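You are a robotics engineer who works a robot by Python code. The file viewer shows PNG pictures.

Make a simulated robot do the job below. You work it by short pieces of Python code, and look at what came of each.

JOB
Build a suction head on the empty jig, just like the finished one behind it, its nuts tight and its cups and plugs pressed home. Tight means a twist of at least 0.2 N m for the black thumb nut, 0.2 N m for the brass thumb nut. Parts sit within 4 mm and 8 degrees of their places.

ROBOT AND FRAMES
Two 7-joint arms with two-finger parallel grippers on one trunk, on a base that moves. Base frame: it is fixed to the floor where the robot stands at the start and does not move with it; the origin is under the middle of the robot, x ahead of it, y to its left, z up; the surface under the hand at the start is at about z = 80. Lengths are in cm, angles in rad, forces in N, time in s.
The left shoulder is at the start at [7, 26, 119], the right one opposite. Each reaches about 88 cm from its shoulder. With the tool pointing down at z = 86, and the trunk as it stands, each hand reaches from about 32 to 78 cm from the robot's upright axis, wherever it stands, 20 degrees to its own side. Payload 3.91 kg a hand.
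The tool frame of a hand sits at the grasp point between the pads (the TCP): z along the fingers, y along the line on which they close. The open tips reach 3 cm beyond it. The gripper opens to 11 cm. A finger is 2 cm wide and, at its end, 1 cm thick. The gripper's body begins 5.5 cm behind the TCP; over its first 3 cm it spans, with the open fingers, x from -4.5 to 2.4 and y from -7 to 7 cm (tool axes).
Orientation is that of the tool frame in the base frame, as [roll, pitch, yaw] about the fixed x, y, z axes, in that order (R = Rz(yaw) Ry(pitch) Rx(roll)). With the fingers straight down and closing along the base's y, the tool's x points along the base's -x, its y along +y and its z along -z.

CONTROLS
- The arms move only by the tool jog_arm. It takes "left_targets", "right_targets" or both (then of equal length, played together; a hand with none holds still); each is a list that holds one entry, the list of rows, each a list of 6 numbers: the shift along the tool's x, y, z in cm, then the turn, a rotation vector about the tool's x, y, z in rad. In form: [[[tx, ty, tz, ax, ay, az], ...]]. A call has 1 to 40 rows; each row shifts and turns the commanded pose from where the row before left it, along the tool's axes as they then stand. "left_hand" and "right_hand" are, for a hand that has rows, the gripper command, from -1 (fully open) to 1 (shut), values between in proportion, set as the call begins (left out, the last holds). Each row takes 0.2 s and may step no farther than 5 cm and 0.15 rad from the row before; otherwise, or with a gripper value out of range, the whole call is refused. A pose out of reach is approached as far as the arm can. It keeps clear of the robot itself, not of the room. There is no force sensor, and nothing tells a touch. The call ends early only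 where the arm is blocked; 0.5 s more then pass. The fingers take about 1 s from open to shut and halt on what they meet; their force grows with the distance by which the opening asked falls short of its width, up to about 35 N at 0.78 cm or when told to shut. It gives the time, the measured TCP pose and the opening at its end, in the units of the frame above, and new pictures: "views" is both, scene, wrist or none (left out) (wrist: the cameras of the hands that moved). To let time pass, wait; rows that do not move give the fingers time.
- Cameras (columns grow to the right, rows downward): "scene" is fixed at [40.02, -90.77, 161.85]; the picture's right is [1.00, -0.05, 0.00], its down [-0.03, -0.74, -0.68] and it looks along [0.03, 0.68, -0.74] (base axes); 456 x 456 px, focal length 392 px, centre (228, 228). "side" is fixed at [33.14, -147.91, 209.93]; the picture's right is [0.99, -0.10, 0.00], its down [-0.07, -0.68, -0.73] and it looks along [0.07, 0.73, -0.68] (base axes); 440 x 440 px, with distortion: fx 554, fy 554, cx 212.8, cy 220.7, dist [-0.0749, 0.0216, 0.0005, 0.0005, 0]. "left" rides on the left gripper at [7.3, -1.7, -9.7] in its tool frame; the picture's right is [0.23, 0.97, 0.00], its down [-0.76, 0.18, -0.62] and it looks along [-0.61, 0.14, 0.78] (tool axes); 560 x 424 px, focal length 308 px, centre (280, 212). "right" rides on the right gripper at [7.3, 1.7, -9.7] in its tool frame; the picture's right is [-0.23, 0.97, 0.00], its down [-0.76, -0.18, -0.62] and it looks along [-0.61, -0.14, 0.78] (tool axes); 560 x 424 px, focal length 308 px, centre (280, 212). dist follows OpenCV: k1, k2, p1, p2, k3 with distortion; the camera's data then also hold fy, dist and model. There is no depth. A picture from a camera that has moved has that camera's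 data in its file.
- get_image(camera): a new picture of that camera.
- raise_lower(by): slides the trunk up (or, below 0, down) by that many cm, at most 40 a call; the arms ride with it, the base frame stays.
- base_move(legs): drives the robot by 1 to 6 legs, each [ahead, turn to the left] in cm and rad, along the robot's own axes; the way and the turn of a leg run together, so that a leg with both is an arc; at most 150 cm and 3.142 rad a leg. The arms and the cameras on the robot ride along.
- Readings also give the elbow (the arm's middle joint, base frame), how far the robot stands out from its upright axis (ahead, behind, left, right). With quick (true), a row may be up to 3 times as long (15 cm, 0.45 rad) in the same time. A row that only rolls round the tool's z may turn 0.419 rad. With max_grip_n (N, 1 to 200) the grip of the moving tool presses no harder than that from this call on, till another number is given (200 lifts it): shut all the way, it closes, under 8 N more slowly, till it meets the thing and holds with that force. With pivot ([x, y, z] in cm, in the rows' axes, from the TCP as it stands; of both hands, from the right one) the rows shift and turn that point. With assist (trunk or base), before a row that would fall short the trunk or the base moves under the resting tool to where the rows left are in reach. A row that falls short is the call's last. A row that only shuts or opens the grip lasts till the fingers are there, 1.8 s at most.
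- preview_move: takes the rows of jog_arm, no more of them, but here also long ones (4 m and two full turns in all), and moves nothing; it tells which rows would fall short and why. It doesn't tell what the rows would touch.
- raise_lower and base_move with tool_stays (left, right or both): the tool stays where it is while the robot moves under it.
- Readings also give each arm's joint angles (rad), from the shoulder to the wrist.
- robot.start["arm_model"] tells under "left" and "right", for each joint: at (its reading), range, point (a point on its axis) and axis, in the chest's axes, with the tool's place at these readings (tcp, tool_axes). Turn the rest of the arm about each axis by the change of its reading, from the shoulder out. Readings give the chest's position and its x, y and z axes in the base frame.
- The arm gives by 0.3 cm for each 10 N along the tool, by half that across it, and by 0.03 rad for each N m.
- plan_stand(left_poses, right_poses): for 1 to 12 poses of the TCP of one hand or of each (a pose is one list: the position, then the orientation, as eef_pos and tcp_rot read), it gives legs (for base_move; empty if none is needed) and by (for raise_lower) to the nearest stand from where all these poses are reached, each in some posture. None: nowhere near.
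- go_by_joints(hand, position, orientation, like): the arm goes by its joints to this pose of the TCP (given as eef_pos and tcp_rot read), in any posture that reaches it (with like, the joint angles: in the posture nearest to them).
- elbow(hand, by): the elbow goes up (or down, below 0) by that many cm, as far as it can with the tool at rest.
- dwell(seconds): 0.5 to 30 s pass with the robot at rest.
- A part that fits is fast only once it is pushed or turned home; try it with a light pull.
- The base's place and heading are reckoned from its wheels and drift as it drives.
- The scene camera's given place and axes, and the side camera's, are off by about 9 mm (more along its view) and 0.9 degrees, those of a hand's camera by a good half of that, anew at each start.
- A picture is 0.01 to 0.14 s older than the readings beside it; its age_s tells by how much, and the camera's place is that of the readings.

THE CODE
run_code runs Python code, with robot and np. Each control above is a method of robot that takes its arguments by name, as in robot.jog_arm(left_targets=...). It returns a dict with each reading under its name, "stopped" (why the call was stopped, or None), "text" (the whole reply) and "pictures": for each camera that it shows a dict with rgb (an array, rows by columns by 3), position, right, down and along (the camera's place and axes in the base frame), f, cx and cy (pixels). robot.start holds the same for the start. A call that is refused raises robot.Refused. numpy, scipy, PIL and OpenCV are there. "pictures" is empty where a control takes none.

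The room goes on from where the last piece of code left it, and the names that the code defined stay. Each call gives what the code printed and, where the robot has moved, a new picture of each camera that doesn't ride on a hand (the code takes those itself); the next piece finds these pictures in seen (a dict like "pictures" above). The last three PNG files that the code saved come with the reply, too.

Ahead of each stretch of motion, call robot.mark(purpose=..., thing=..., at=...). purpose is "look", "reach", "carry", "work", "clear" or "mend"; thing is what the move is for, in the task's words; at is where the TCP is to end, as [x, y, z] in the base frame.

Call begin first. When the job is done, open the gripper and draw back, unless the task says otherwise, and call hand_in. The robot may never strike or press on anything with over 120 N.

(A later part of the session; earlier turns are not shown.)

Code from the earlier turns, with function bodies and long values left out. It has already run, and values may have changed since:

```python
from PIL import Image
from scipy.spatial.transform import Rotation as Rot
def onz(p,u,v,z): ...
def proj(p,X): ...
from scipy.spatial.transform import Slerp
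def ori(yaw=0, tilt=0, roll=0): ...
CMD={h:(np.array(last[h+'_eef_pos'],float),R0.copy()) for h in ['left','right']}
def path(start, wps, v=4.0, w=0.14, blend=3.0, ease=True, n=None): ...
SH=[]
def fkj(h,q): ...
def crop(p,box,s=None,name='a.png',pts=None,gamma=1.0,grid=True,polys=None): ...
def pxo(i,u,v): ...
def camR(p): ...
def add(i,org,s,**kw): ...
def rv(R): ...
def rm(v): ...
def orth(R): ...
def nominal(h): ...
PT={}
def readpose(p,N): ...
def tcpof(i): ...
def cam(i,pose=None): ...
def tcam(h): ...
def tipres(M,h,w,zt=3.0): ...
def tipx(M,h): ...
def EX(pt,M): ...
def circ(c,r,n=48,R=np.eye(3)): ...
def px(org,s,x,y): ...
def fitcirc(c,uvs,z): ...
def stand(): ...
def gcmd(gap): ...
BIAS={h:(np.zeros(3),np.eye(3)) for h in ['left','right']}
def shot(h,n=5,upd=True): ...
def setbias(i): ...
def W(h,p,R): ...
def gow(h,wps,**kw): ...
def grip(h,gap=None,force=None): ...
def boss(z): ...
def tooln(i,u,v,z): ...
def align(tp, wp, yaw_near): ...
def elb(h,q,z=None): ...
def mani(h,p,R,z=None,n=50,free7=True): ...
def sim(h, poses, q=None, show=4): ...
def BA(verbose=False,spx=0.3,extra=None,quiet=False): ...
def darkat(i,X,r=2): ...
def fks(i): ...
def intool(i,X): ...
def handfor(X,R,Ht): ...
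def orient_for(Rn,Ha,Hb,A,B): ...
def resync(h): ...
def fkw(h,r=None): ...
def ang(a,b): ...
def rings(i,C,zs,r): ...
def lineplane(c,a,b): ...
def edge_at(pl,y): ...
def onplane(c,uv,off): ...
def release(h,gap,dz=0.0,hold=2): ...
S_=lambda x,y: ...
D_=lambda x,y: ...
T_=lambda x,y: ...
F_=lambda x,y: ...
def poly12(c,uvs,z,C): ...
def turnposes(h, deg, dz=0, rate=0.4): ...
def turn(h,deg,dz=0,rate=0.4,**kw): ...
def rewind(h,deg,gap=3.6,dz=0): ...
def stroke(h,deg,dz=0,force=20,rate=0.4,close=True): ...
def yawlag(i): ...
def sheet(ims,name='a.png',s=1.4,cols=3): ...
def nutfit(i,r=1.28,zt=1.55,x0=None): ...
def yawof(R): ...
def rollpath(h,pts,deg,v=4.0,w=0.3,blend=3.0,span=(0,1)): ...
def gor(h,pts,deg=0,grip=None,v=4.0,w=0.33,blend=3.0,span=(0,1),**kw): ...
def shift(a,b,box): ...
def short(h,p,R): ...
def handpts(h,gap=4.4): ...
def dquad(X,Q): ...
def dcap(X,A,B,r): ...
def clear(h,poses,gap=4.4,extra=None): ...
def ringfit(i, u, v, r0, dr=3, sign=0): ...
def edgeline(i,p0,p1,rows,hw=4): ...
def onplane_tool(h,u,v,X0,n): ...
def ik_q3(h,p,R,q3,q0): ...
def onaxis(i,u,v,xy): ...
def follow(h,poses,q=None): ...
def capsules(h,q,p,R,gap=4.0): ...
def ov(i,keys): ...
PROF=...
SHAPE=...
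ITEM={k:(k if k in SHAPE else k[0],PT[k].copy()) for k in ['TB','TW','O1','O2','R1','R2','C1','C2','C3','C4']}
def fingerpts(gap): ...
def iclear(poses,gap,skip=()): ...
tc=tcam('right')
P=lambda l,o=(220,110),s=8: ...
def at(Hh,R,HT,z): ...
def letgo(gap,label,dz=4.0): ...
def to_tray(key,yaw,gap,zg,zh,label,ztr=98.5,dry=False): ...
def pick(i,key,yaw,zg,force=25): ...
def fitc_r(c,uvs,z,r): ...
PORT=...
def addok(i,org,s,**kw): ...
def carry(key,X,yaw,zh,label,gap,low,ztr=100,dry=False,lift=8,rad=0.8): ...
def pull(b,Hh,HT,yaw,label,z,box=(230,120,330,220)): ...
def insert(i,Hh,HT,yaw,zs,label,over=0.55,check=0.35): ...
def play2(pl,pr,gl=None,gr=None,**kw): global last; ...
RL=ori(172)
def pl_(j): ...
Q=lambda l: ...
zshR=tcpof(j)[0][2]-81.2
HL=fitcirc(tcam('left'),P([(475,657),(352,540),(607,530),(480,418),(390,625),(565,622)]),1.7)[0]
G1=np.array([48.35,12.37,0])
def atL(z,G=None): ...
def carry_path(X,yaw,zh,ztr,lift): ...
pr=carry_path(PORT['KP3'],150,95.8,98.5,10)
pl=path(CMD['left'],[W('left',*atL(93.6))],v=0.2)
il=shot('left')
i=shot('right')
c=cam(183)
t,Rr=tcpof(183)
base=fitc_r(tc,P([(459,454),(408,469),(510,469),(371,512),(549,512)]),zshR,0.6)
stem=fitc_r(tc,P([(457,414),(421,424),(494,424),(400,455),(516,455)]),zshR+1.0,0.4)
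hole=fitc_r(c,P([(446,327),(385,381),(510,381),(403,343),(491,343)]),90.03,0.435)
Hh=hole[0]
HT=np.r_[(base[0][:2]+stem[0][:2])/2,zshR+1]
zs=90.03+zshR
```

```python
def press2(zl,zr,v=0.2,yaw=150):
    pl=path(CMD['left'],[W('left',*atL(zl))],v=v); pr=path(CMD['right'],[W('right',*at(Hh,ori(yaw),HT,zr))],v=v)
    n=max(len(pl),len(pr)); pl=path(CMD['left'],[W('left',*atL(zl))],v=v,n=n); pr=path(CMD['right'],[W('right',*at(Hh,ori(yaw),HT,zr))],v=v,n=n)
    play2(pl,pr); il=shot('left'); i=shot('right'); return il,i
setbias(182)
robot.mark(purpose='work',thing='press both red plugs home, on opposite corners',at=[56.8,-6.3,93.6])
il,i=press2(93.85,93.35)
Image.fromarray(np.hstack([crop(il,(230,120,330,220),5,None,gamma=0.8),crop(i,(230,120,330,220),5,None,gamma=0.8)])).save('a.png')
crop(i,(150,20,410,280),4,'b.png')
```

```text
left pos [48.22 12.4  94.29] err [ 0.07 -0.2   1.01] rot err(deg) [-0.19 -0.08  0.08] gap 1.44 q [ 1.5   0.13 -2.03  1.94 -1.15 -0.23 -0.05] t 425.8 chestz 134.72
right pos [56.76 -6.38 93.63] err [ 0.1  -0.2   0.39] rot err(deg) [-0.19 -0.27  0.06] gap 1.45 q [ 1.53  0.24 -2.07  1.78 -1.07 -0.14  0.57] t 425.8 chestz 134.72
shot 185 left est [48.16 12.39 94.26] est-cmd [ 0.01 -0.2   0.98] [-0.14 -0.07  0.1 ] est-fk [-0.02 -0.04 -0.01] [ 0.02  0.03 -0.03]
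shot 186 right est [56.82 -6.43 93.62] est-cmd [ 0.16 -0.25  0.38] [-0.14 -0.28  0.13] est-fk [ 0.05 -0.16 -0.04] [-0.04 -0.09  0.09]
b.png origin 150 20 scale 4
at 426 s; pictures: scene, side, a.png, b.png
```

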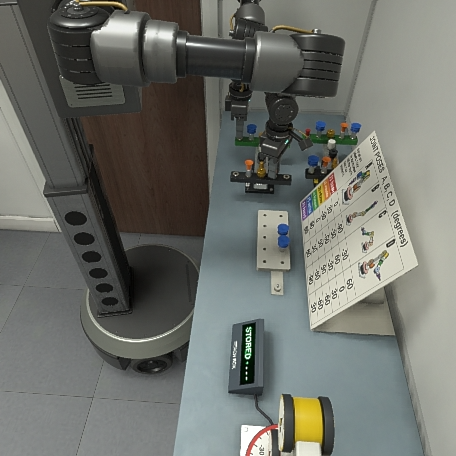

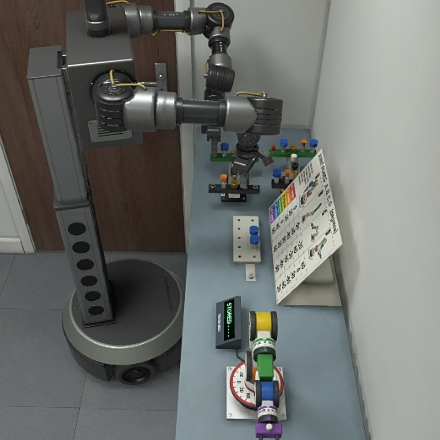

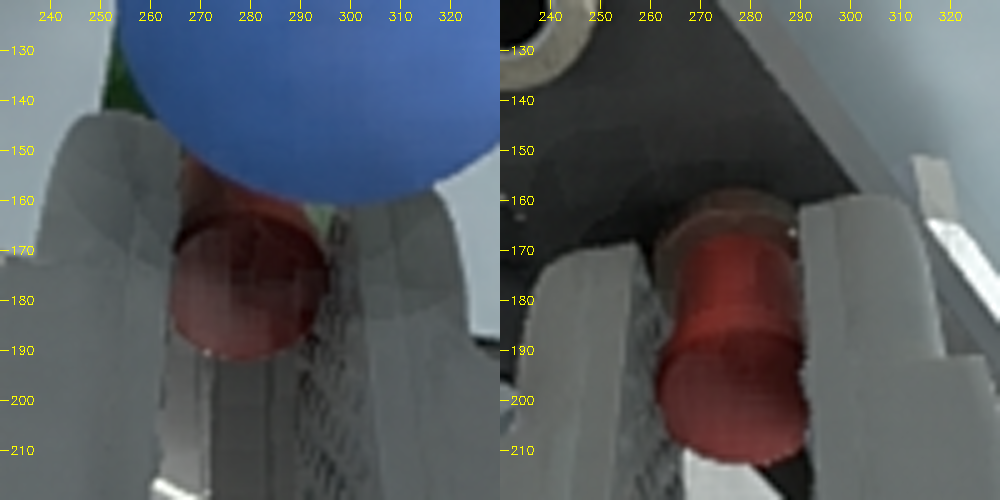

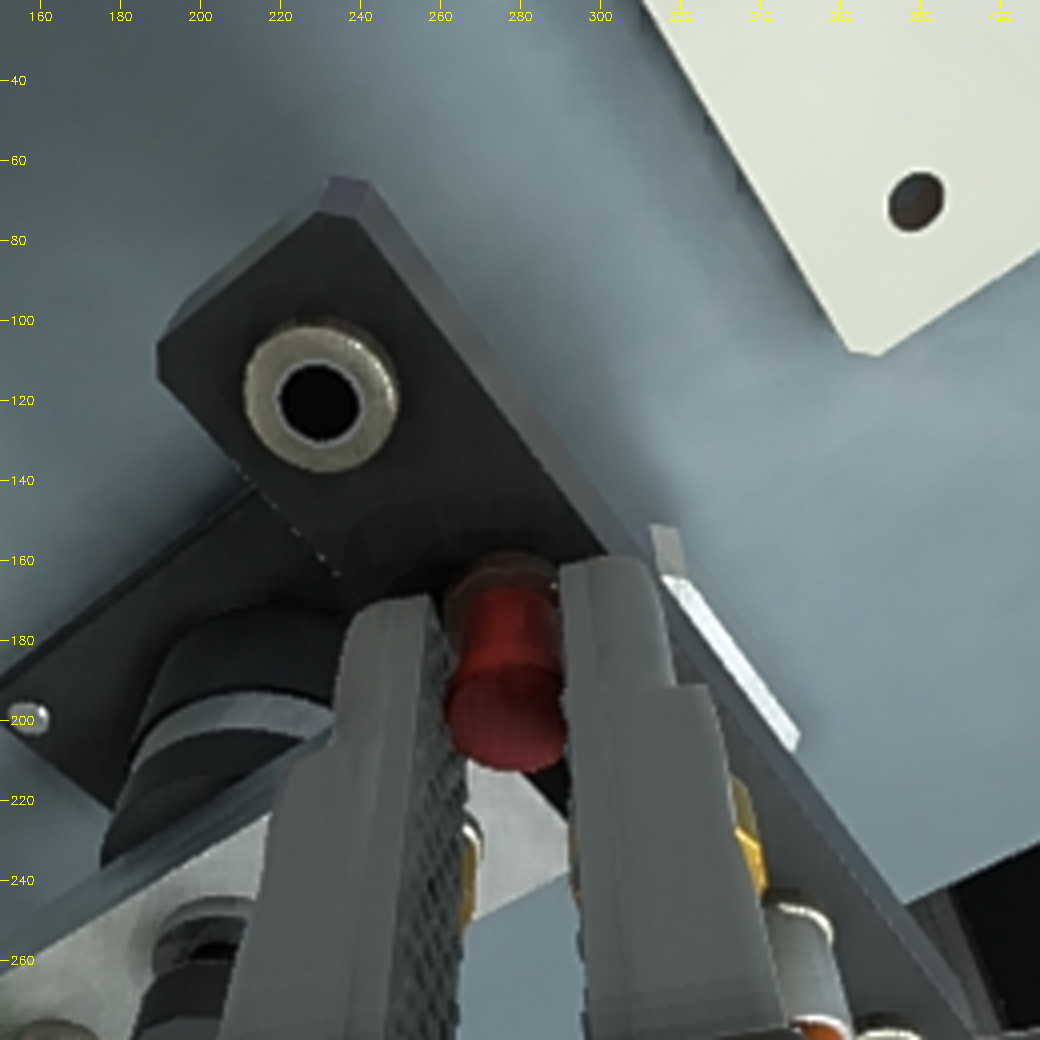

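```python
il,b=press2(93.8,92.8,v=0.25)
robot.mark(purpose='work',thing='light pull on the second red plug',at=[56.8,-6.3,93.9])
il2,k=press2(94.35,93.9,v=0.4)
Image.fromarray(np.hstack([crop(j,(250,145,305,215),9,None,gamma=0.6) for j in (b,k)])).save('a.png')
Image.fromarray(np.hstack([crop(j,(230,120,330,220),5,None,gamma=0.8) for j in (il,il2)])).save('b.png')
```

```text
left pos [48.08 12.42 94.15] err [-0.07 -0.18  0.92] rot err(deg) [-0.19 -0.08  0.19] gap 1.44 q [ 1.49  0.13 -2.03  1.93 -1.15 -0.23 -0.05] t 426.9 chestz 134.74
right pos [56.75 -6.37 93.41] err [ 0.09 -0.19  0.72] rot err(deg) [-0.19 -0.27  0.12] gap 1.45 q [ 1.52  0.24 -2.07  1.77 -1.07 -0.15  0.56] t 426.9 chestz 134.74
shot 187 left est [48.13 12.35 94.18] est-cmd [-0.02 -0.25  0.95] [-0.21 -0.14  0.16] est-fk [ 0.02 -0.09  0.11] [-0.03 -0.12  0.03]
shot 188 right est [56.77 -6.39 93.43] est-cmd [ 0.11 -0.2   0.74] [-0.2  -0.28  0.12] est-fk [-0.11 -0.08  0.01] [-0.03  0.    0.09]
left pos [48.26 12.4  94.14] err [ 0.11 -0.2   0.36] rot err(deg) [0.03 0.17 0.08] gap 1.44 q [ 1.5   0.13 -2.03  1.93 -1.16 -0.23 -0.05] t 428.3 chestz 134.8
right pos [56.89 -6.3  93.7 ] err [ 0.23 -0.12 -0.09] rot err(deg) [ 0.   -0.05  0.12] gap 1.45 q [ 1.53  0.24 -2.08  1.78 -1.06 -0.14  0.57] t 428.3 chestz 134.8
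shot 189 left est [48.34 12.45 94.19] est-cmd [ 0.19 -0.14  0.41] [0.02 0.12 0.14] est-fk [ 0.2  -0.08  0.  ] [ 0.01  0.1  -0.01]
shot 190 right est [56.85 -6.32 93.75] est-cmd [ 0.19 -0.14 -0.04] [-0.04 -0.    0.11] est-fk [ 0.2  -0.09  0.05] [ 0.01 -0.01 -0.07]
at 428 s; pictures: scene, side, a.png, b.png
```

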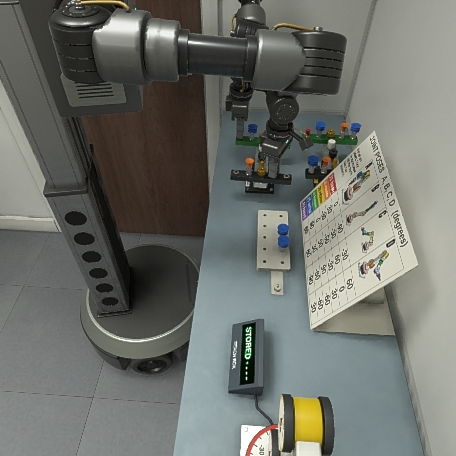

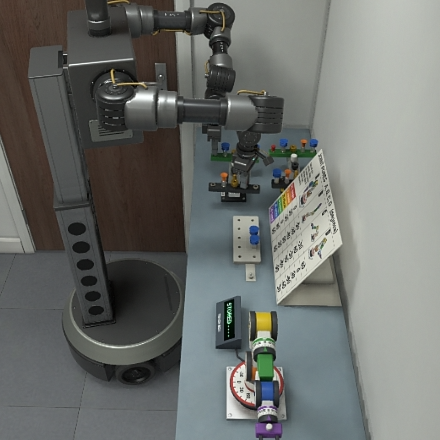

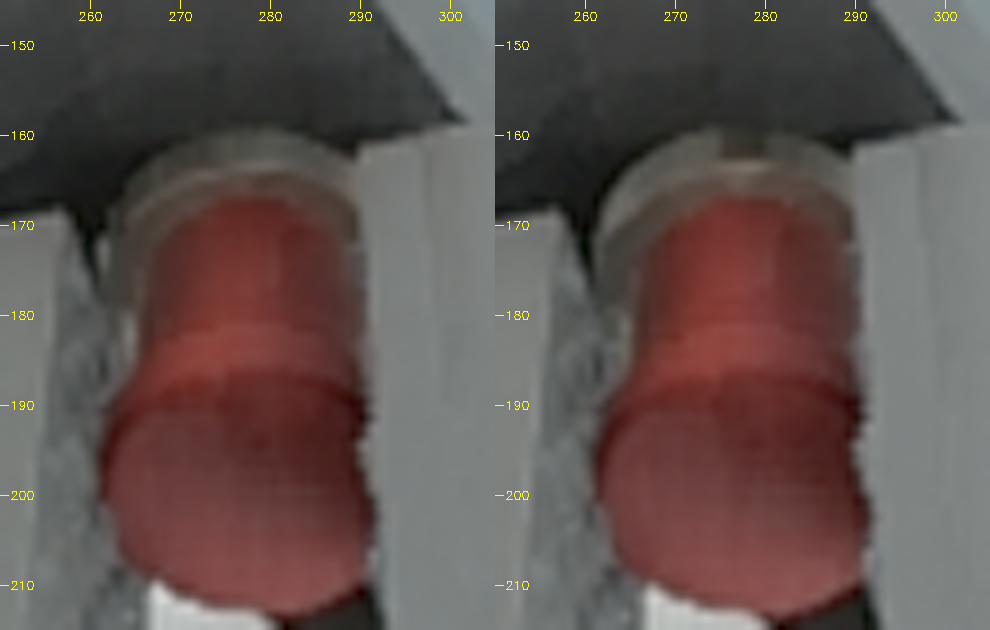

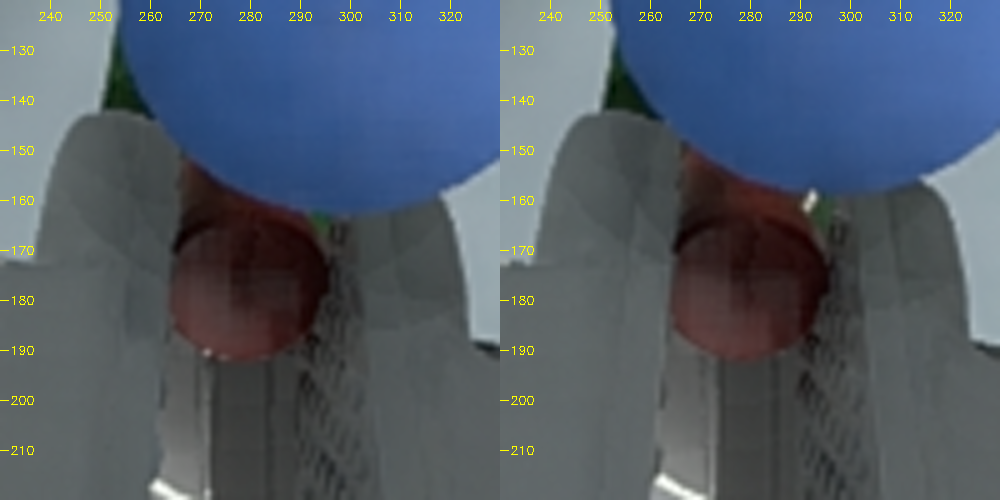

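```python
RL2=ori(196)
p,R=CMD['left']
pl=path(CMD['left'],[(p+[0,0,0.6],R),W('left',handfor(G1+[0,0,94.5],RL2,HL),RL2)],v=0.4,w=0.1,blend=0.3)
pr=path(CMD['right'],[W('right',*at(Hh,ori(150),HT,93.4))],v=0.3)
iclear([(a_+BIAS['left'][0],b_) for a_,b_ in pl],1.44,skip=('R2',))
robot.mark(purpose='mend',thing='lift the wedged red plug out of the port mouth',at=[48.2,12.4,96.2])
play2(pl,pr)
il=shot('left'); crop(il,(220,90,340,210),8,'b.png',gamma=0.8); crop(il,(150,20,410,280),4,'a.png')
c=cam(il); print({k:((proj(c,PT[k])-[150,20])*4).round(0) for k in ('J1','J2','J3','J4')})
```

```text
items {'C3': (0.99, 7), 'bGP1': (1.44, 0)}
left pos [48.16 12.5  96.2 ] err [ 0.01 -0.    0.57] rot err(deg) [0.2  0.23 0.25] gap 1.44 q [ 1.51  0.14 -1.97  1.97 -1.22 -0.21  0.4 ] t 430.5 chestz 134.75
right pos [56.75 -6.34 93.45] err [ 0.09 -0.16  0.16] rot err(deg) [-0.1   0.01  0.23] gap 1.45 q [ 1.53  0.24 -2.08  1.77 -1.06 -0.14  0.57] t 430.5 chestz 134.75
shot 191 left est [48.26 12.44 96.16] est-cmd [ 0.12 -0.06  0.53] [0.14 0.23 0.3 ] est-fk [ 0.18 -0.    0.08] [0.05 0.02 0.04]
b.png origin 220 90 scale 8
a.png origin 150 20 scale 4
{'J1': array([1104.,  509.]), 'J2': array([803., 257.]), 'J3': array([1413.,  232.]), 'J4': array([1108., -111.])}
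at 430 s; pictures: scene, side, b.png, a.png
```

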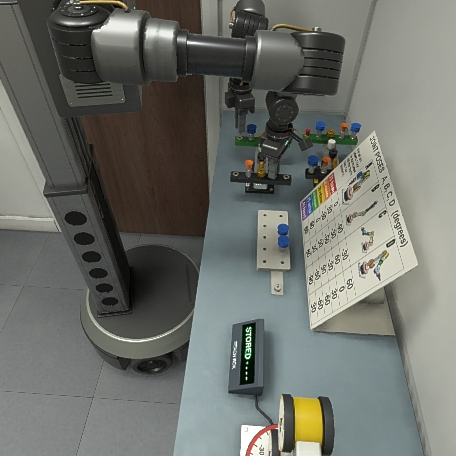

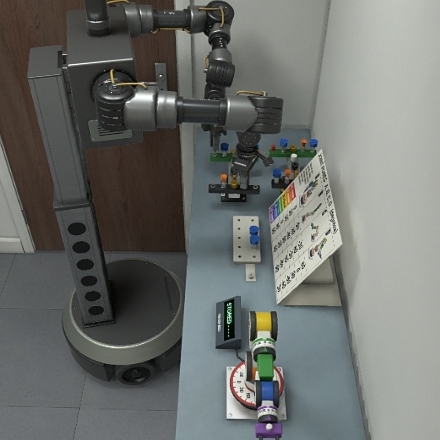

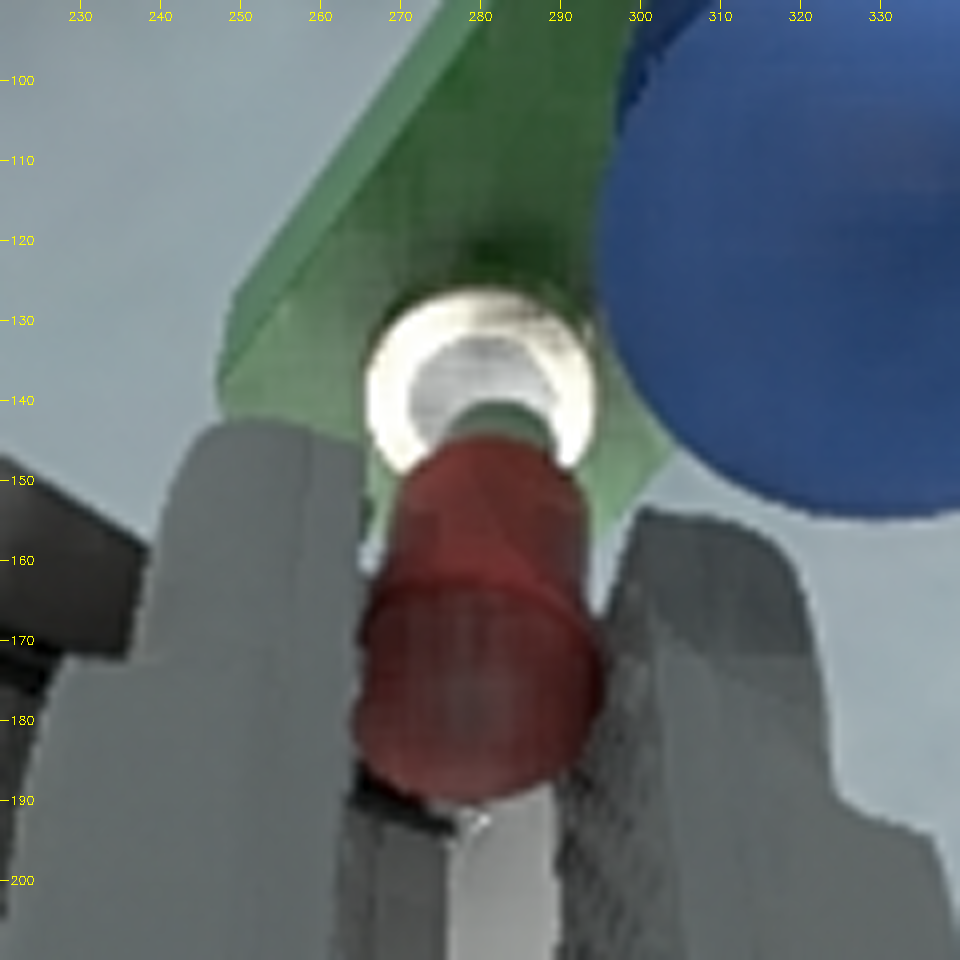

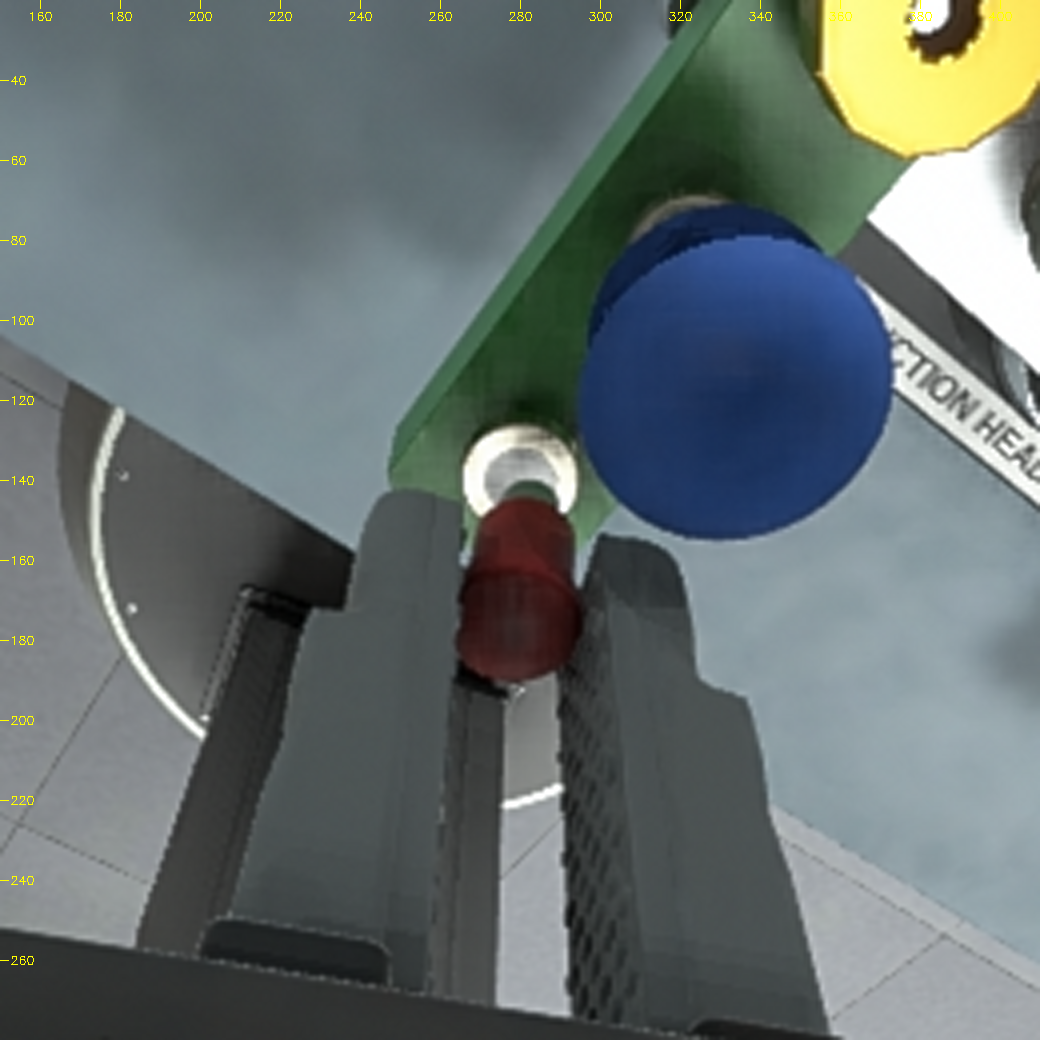

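```python
tl=tcam('left'); PL=lambda l:[px((220,90),8,*a) for a in l]
for z in (1.6,1.7,1.8): print('top',fitcirc(tl,PL([(470,803),(400,783),(545,778),(354,715),(605,670),(475,590),(400,608),(560,612)]),z))
print('ref R1 top',fitcirc(tc,P([(463,822),(380,795),(550,792),(332,703),(470,608),(400,625),(535,618)]),1.75))
for dz in (1.85,):
    print('base',fitc_r(tl,PL([(492,435),(441,449),(543,450),(402,490),(583,492)]),1.7+dz,0.6))
    print('stem',fitc_r(tl,PL([(497,399),(462,410),(533,410),(443,437),(553,440)]),1.7+dz+1,0.4))
c=cam(191); t,Rr=tcpof(191)
print('ring',fitcirc(c,PL([(480,286),(365,400),(597,402),(398,320),(563,320),(395,470),(575,467)]),89.95))
print('inner',fitcirc(c,PL([(482,335),(408,402),(557,402),(430,355),(535,355),(432,450)]),90.03))
print(t,np.degrees(rv(Rr@RL2.T)))
```

```text
top (array([ 0.32, -0.  ,  1.6 ]), np.float64(0.6939724252015244), np.float64(0.03988752319850297))
top (array([0.26, 0.01, 1.7 ]), np.float64(0.699999704470236), np.float64(0.040233953737993544))
top (array([0.19, 0.03, 1.8 ]), np.float64(0.7060269837389488), np.float64(0.040580384277485004))
ref R1 top (array([-0.13, -0.03,  1.75]), np.float64(0.7617208612611228), np.float64(0.026932171741965716))
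base (array([0.34, 0.08, 3.55]), np.float64(0.008))
stem (array([0.3 , 0.13, 4.55]), np.float64(0.022))
ring (array([48.16, 12.33, 89.95]), np.float64(0.8309647397457118), np.float64(0.0165930507680625))
inner (array([48.18, 12.33, 90.03]), np.float64(0.5172929444303046), np.float64(0.009111814347326885))
[48.26 12.44 96.16] [0.24 0.33 0.03]
at 430 s; pictures: none, as the robot has not moved
```

```python
ax=np.array([0.0,0.04,1.0]); ax/=np.linalg.norm(ax); w_=np.cross(ax,[0,0,1.]); RL3=RL2@rm(w_)
print(RL3@ax)
HLs=np.array([0.31,0.12,4.55]); G1=np.array([48.17,12.33,0]); print('stem now',t+Rr@HLs)
setbias(191)
def atL(z,G=None):
    X=handfor(G1 if G is None else G,RL3,HLs); X[2]=z; return (X,RL3)
iclear([atL(z) for z in (96,95,94,93.3,93.0)],1.44,skip=('R2',))
robot.mark(purpose='carry',thing='red plug into its port on the green bar',at=[48.0,12.3,95.0])
gow('left',[atL(95.9),atL(95.0)],v=0.3,w=0.03,blend=0.1)
il=shot('left'); crop(il,(220,90,340,210),8,'b.png',gamma=0.8)
```

```text
[ 0. -0. -1.]
stem now [48.57 12.43 91.61]
items {'C3': (1.24, 2), 'bGP1': (-0.12, 4), 'bGP2': (0.92, 4)}
left pos [47.87 12.25 95.07] err [0.1 0.  0.6] rot err(deg) [0.12 0.22 0.34] gap 1.44 q [ 1.49  0.11 -1.98  1.94 -1.24 -0.21  0.41] t 432.2 chestz 134.73
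shot 192 left est [47.84 12.27 95.03] est-cmd [0.07 0.02 0.56] [0.06 0.22 0.39] est-fk [ 0.1  -0.07  0.1 ] [-0.07 -0.06 -0.1 ]
b.png origin 220 90 scale 8
at 432 s; pictures: scene, side, b.png
```

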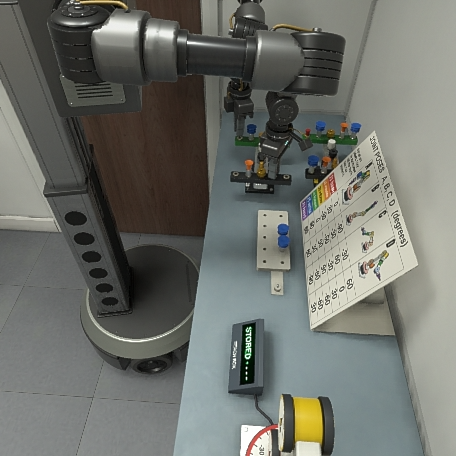

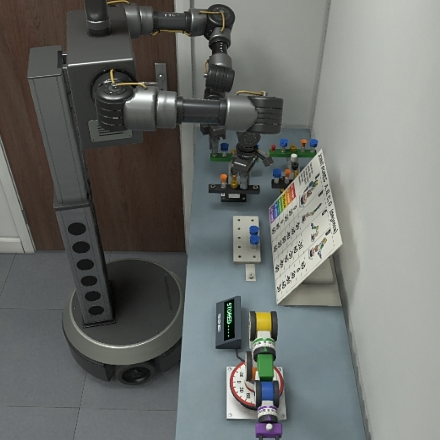

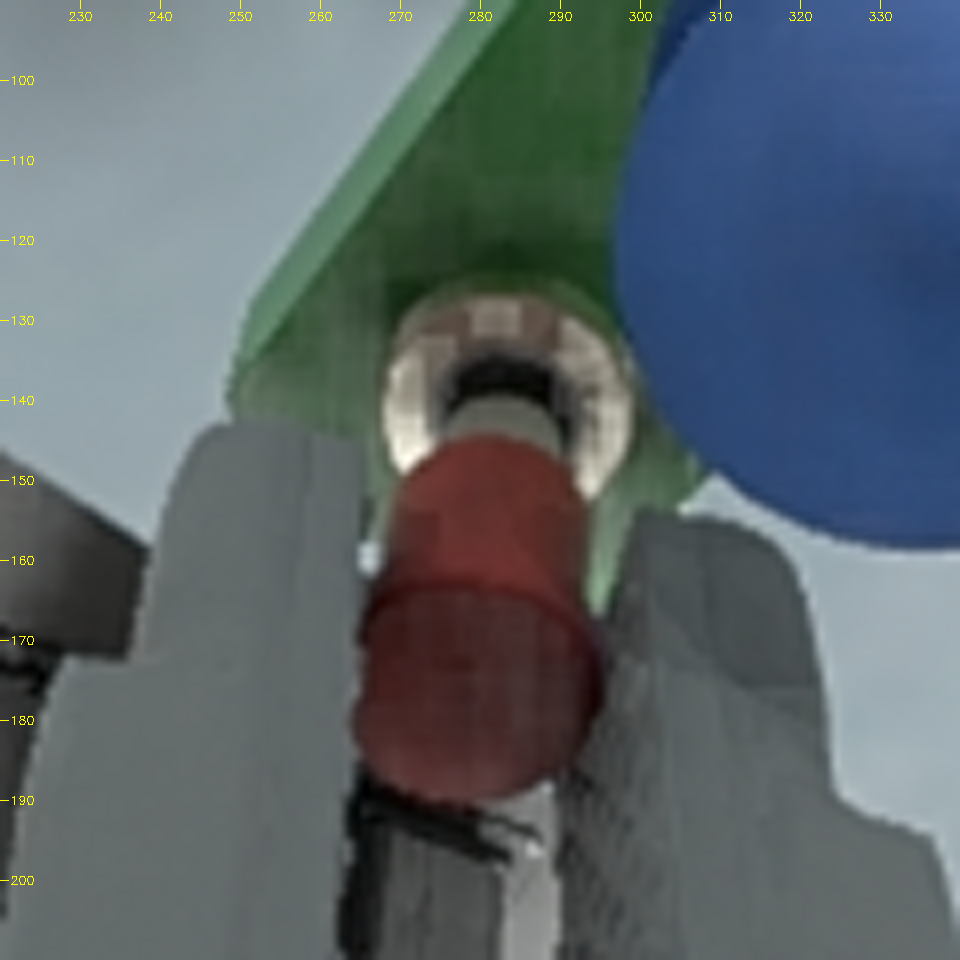

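```python
c=cam(192); t,Rr=tcpof(192)
hole=fitc_r(c,PL([(508,353),(446,410),(572,412),(464,370),(553,370)]),90.03,0.435); ring=fitc_r(c,PL([(508,293),(383,410),(634,408),(418,328),(598,328)]),89.95,0.86)
stem=fitc_r(tl,PL([(503,393),(467,404),(540,404),(446,435),(560,440)]),4.55,0.4); print(hole,ring,stem, t+Rr@stem[0])
HLs=np.r_[(stem[0][:2]+[0.33,0.12])/2,4.55]; G1=np.r_[(hole[0][:2]+ring[0][:2])/2,0]; setbias(192); print(HLs,G1)
assert np.linalg.norm((t+Rr@HLs)[:2]-G1[:2])<0.25
pl=path(CMD['left'],[W('left',*atL(94.9)),W('left',*atL(93.9))],v=0.2,blend=0.08)
pr=path(CMD['right'],[W('right',*at(Hh,ori(150),HT,93.25))],v=0.2)
play2(pl,pr)
il=shot('left'); crop(il,(220,90,340,210),8,'b.png',gamma=0.8)
```

```text
(array([48.22, 12.38, 90.03]), np.float64(0.02)) (array([48.16, 12.36, 89.95]), np.float64(0.031)) (array([0.35, 0.15, 4.55]), np.float64(0.023)) [48.17 12.39 90.48]
[0.34 0.13 4.55] [48.19 12.37  0.  ]
left pos [47.78 12.26 94.49] err [-0.02  0.05  1.15] rot err(deg) [0.2  0.08 0.49] gap 1.44 q [ 1.47  0.1  -1.99  1.92 -1.23 -0.22  0.4 ] t 434.0 chestz 134.91
right pos [56.73 -6.32 93.46] err [ 0.07 -0.14  0.32] rot err(deg) [-0.17 -0.35  0.12] gap 1.45 q [ 1.53  0.24 -2.09  1.77 -1.06 -0.14  0.57] t 434.0 chestz 134.91
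shot 193 left est [47.81 12.24 94.39] est-cmd [0.01 0.03 1.05] [0.23 0.03 0.48] est-fk [0.01 0.09 0.03] [ 0.12 -0.09  0.  ]
b.png origin 220 90 scale 8
at 434 s; pictures: scene, side, b.png
```

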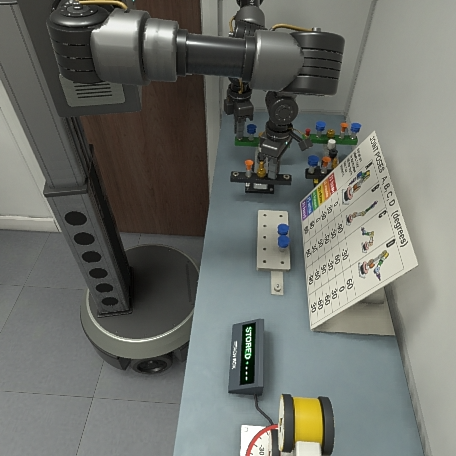

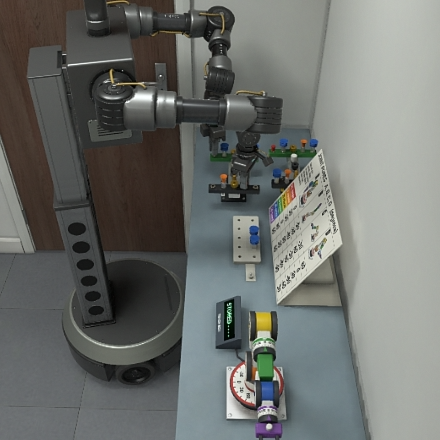

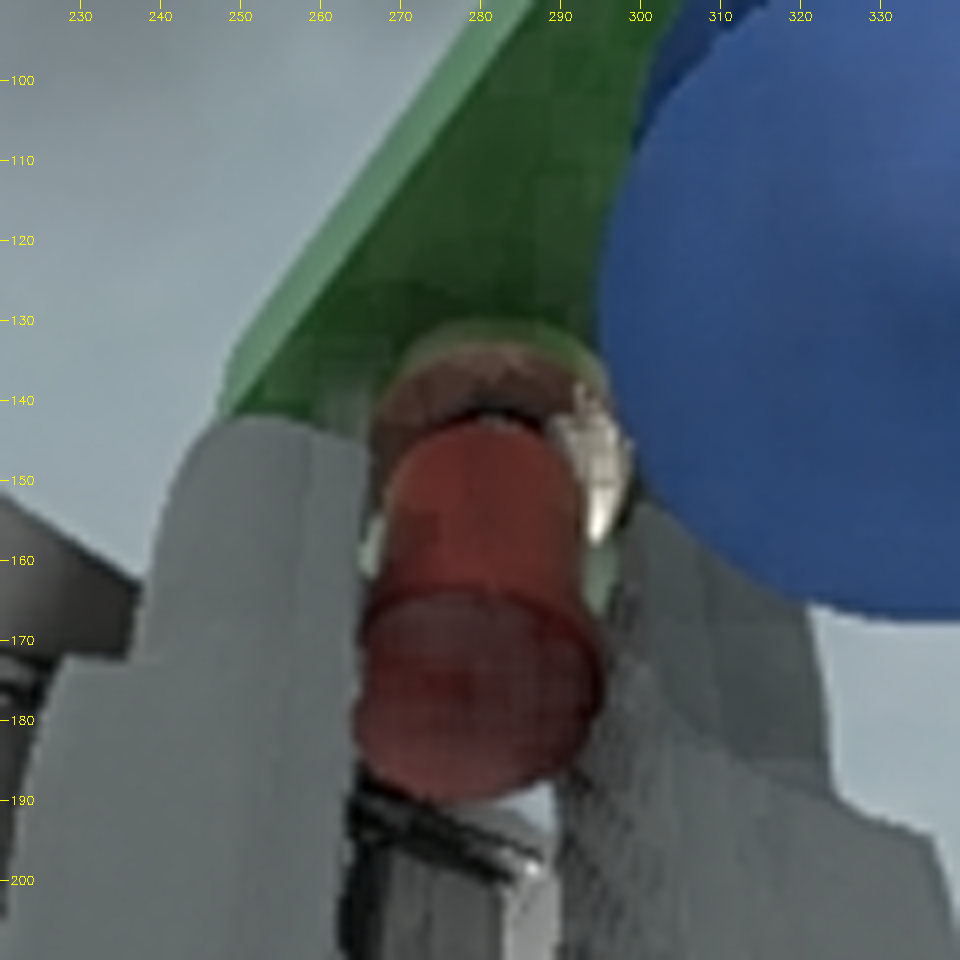

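```python
import inspect
print(SHAPE); print(ITEM); print(PORT)
a=crop(191,(220,90,340,210),5,None); b=crop(192,(220,90,340,210),5,None); c=crop(193,(220,90,340,210),5,None)
Image.fromarray(np.hstack([a,b,c])).save('a.png')
crop(193,(0,0,560,424),2,'b.png')
print([ (k,SH[k]['cam']) for k in range(180,len(SH))])
```

```text
{'C': [(0, -0.3, 1.58), (-0.3, -1.9, 1.42), (-1.9, -4.2, 0.72)], 'O': [(0, -0.5, 1.14), (-0.5, -2.3, 0.6), (-2.3, -4.2, 0.72)], 'R': [(0, -0.4, 0.8), (-0.4, -1.75, 0.62)], 'TB': [(0, -1.4, 0.52), (-1.4, -2.65, 0.74)], 'TW': [(0, -2.55, 1.08)], 'N': [(0, -2.1, 1.3)], 'B': [(0, -2.0, 2.0)]}
{'TB': ('TB', array([53.66, -1.68, 91.1 ])), 'TW': ('TW', array([55.06,  7.4 , 91.  ])), 'O1': ('O', array([49.55, -5.28, 94.2 ])), 'O2': ('O', array([59.13, 11.07, 94.2 ])), 'R1': ('R', array([ 53.9 , -17.54,  82.98])), 'R2': ('R', array([48.48, 12.6 , 91.85])), 'C1': ('C', array([ 57.58, -26.36,  85.4 ])), 'C2': ('C', array([ 58.01, -22.17,  85.42])), 'C3': ('C', array([51.9 , 12.05, 94.22])), 'C4': ('C', array([62.65, 10.62, 94.22])), 'NK': ('N', array([54.33,  2.88, 90.61])), 'NG': ('N', array([55.72, 11.54, 91.72])), 'NB': ('N', array([53.02, -5.83, 91.72])), 'bGP1': ('B', array([48.39, 12.6 , 90.05])), 'bGP2': ('B', array([51.99, 12.09, 90.05])), 'bGP3': ('B', array([59.13, 11.07, 90.05])), 'bGP4': ('B', array([62.72, 10.55, 90.05])), 'bKP1': ('B', array([45.99, -4.76, 90.05])), 'bKP2': ('B', array([49.55, -5.28, 90.05])), 'bKP3': ('B', array([56.7 , -6.34, 90.05])), 'bKP4': ('B', array([60.26, -6.86, 90.05])), 'bK': ('B', array([53.12, -5.82, 90.  ])), 'bG': ('B', array([55.55, 11.58, 90.  ]))}
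{'GP1': (48.39, 12.6), 'GP2': (51.99, 12.09), 'GP3': (59.13, 11.07), 'GP4': (62.72, 10.55), 'KP1': (45.99, -4.76), 'KP2': (49.55, -5.28), 'KP3': (56.7, -6.34), 'KP4': (60.26, -6.86)}
b.png origin 0 0 scale 2
[(180, 'right'), (181, 'left'), (182, 'left'), (183, 'right'), (184, 'right'), (185, 'left'), (186, 'right'), (187, 'left'), (188, 'right'), (189, 'left'), (190, 'right'), (191, 'left'), (192, 'left'), (193, 'left')]
at 434 s; pictures: a.png, b.png
```

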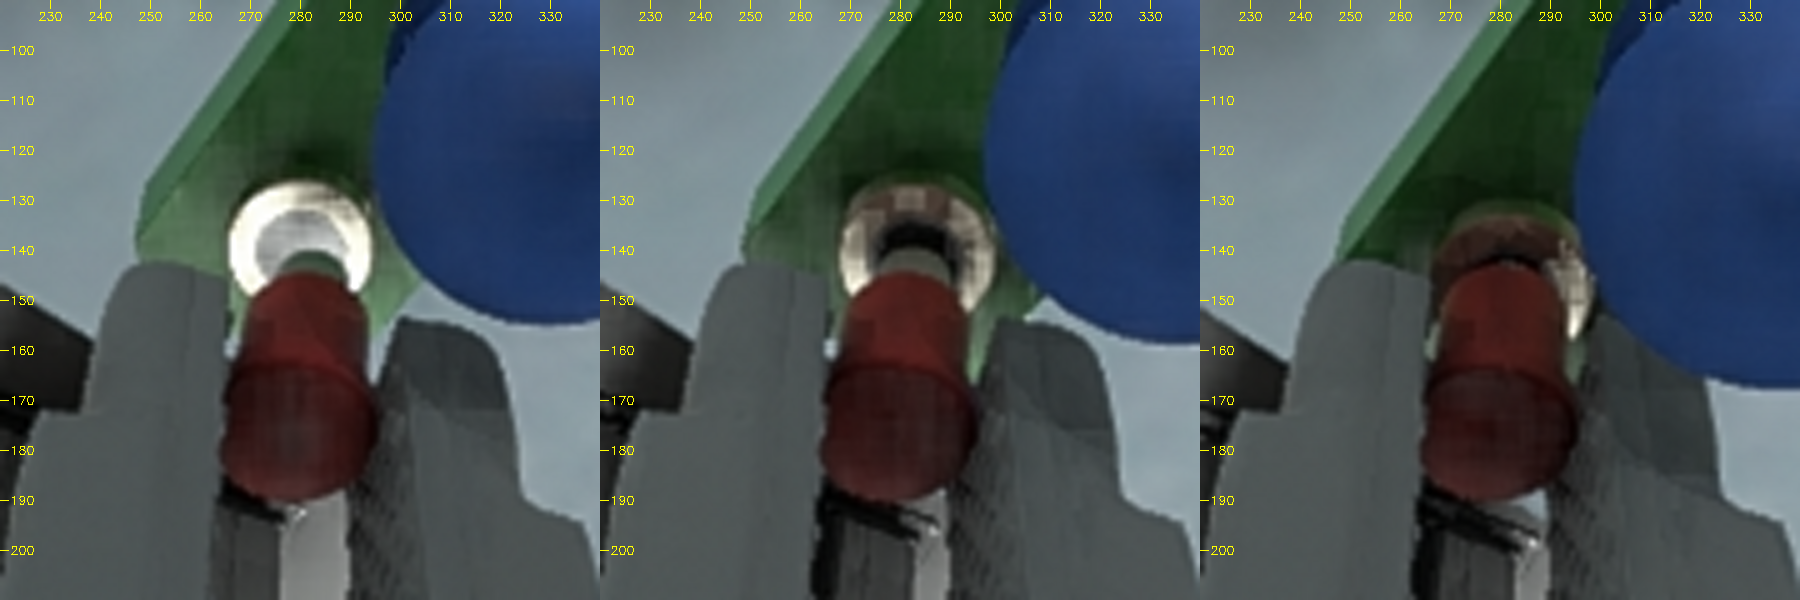

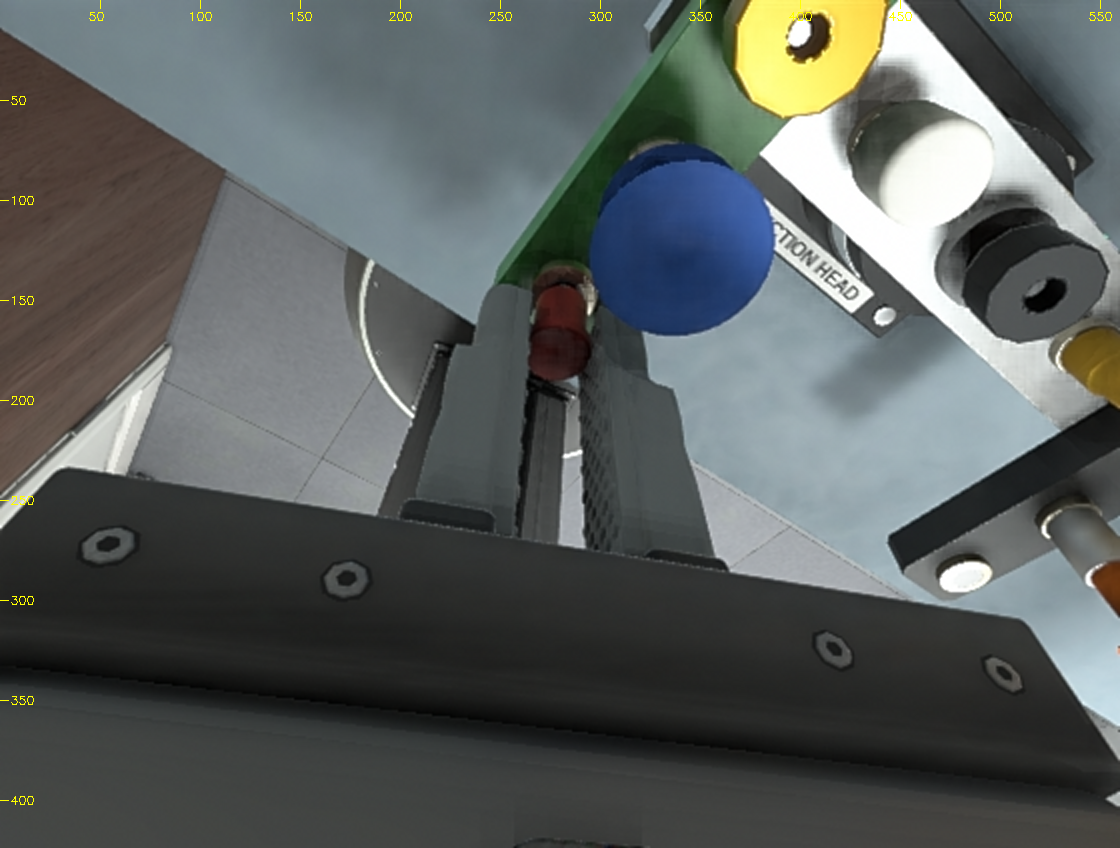

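```python
i=shot('right',n=8); il=shot('left',n=8)
a=crop(i,(250,115,315,205),10,None,gamma=0.6); b=crop(il,(250,115,315,205),10,None,gamma=0.6); c=crop(192,(250,115,315,205),10,None,gamma=0.6)
Image.fromarray(np.hstack([a,b,c])).save('a.png')
print(PROF)
print(tl); print(tc)
```

```text
shot 194 right est [56.8  -6.34 93.49] est-cmd [ 0.14 -0.16  0.35] [-0.24 -0.34  0.11] est-fk [0.07 0.01 0.06] [ 0.1  -0.16 -0.07]
shot 195 left est [47.81 12.24 94.39] est-cmd [0.01 0.03 1.05] [0.23 0.03 0.48] est-fk [0.01 0.09 0.03] [ 0.12 -0.09  0.  ]
{'C': [(85.42, 1.57), (84.55, 1.4), (83.7, 1.4), (81.2, 0.7)], 'O': [(85.4, 1.12), (83.0, 0.57), (83.0, 0.7), (81.2, 0.7)], 'R': [(82.97, 0.78), (82.6, 0.78), (81.2, 0.6)], 'TB': [(83.9, 0.4), (83.7, 0.5), (82.3, 0.72), (81.2, 0.72)], 'TW': [(83.76, 1.06), (81.7, 1.06), (81.2, 0.72)]}
{'position': array([ 7.38, -1.67, -9.91]), 'right': array([0.24, 0.97, 0.  ]), 'down': array([-0.76,  0.19, -0.62]), 'along': array([-0.61,  0.15,  0.78]), 'f': 307.7, 'cx': 280.0, 'cy': 212.0}
{'position': array([ 8.02,  1.84, -9.78]), 'right': array([-0.22,  0.97, -0.01]), 'down': array([-0.76, -0.18, -0.62]), 'along': array([-0.6 , -0.13,  0.79]), 'f': 307.7, 'cx': 280.0, 'cy': 212.0}
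at 434 s; pictures: a.png
```

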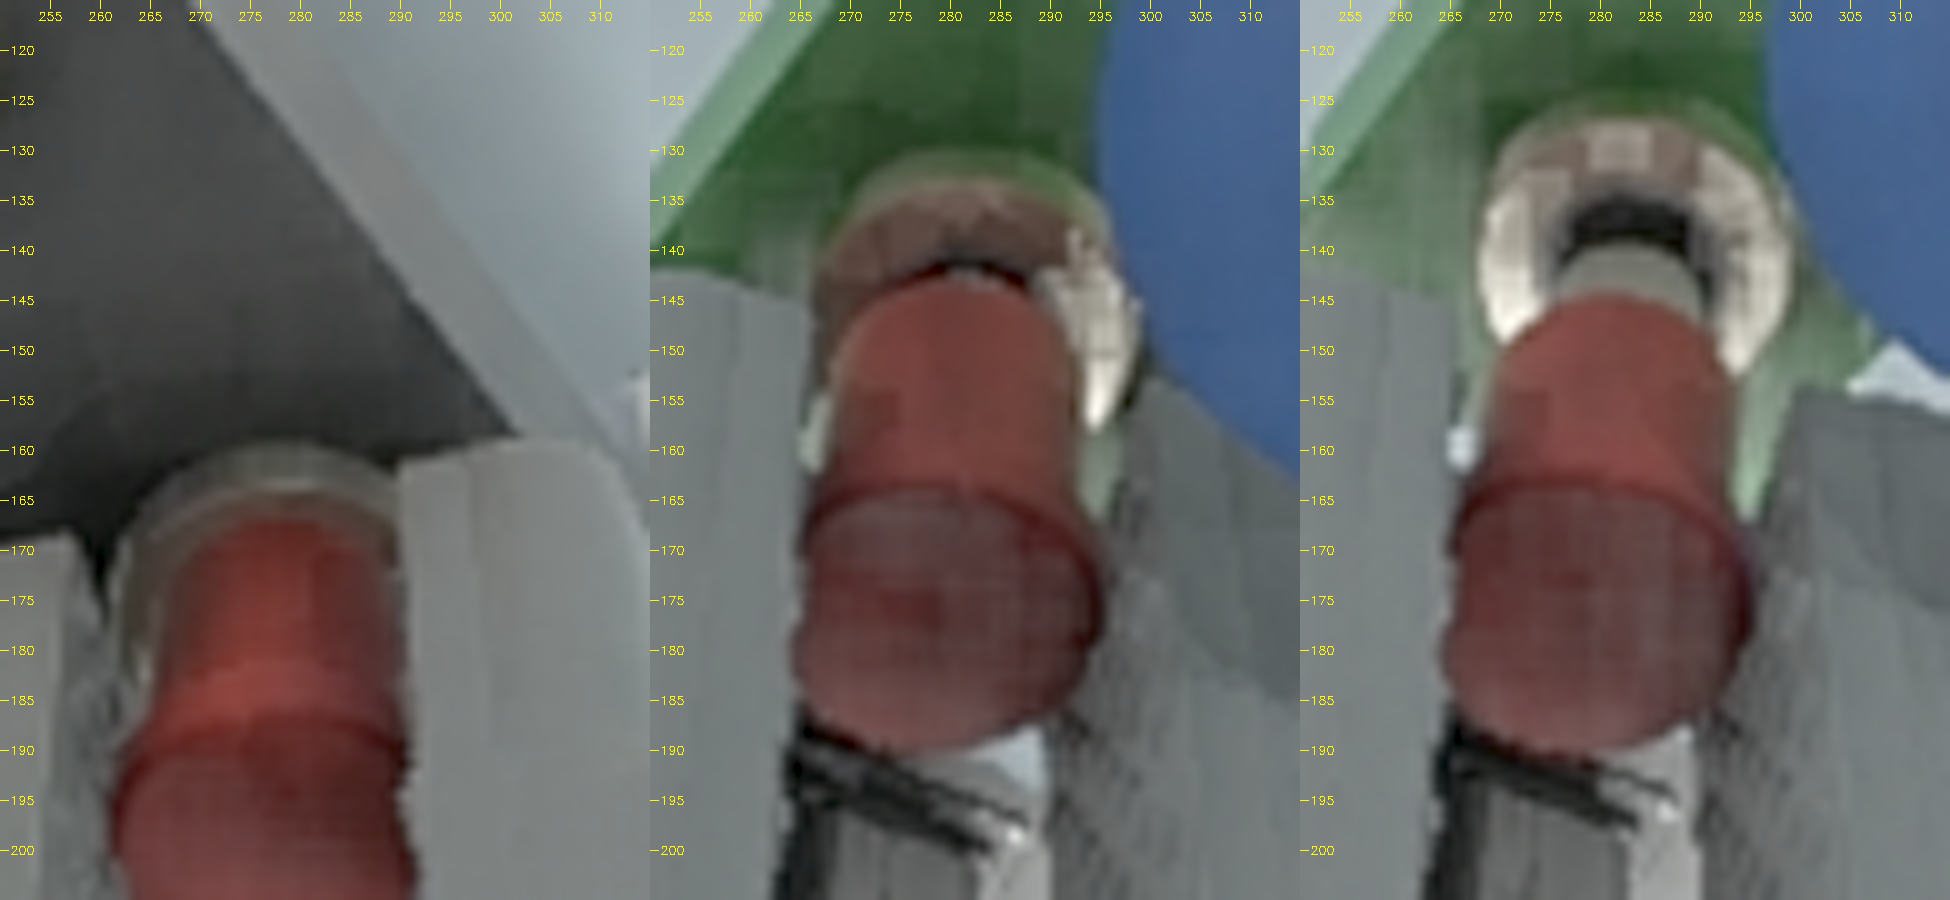

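```python
a=crop(194,(250,150,310,225),12,None,gamma=0.7); b=crop(195,(250,122,310,197),12,None,gamma=0.7)
Image.fromarray(np.hstack([a,b])).save('a.png')
a=crop(191,(250,122,310,197),12,None,gamma=0.7); b=crop(192,(250,122,310,197),12,None,gamma=0.7)
Image.fromarray(np.hstack([a,b])).save('b.png')
for k in (191,192,193,195): print(k,tcpof(k)[0],np.degrees(rv(tcpof(k)[1]@ori(196).T)))
print(HT, tcpof(194))
```

```text
191 [48.26 12.44 96.16] [0.24 0.33 0.03]
192 [47.84 12.27 95.03] [2.12 0.63 0.09]
193 [47.81 12.24 94.39] [2.37 0.44 0.1 ]
195 [47.81 12.24 94.39] [2.37 0.44 0.1 ]
[-0.09 -0.06  4.6 ] (array([56.8 , -6.34, 93.49]), array([[ 0.87, -0.5 ,  0.01],
       [-0.5 , -0.87,  0.  ],
       [ 0.  , -0.  , -1.  ]]))
at 434 s; pictures: a.png, b.png
```

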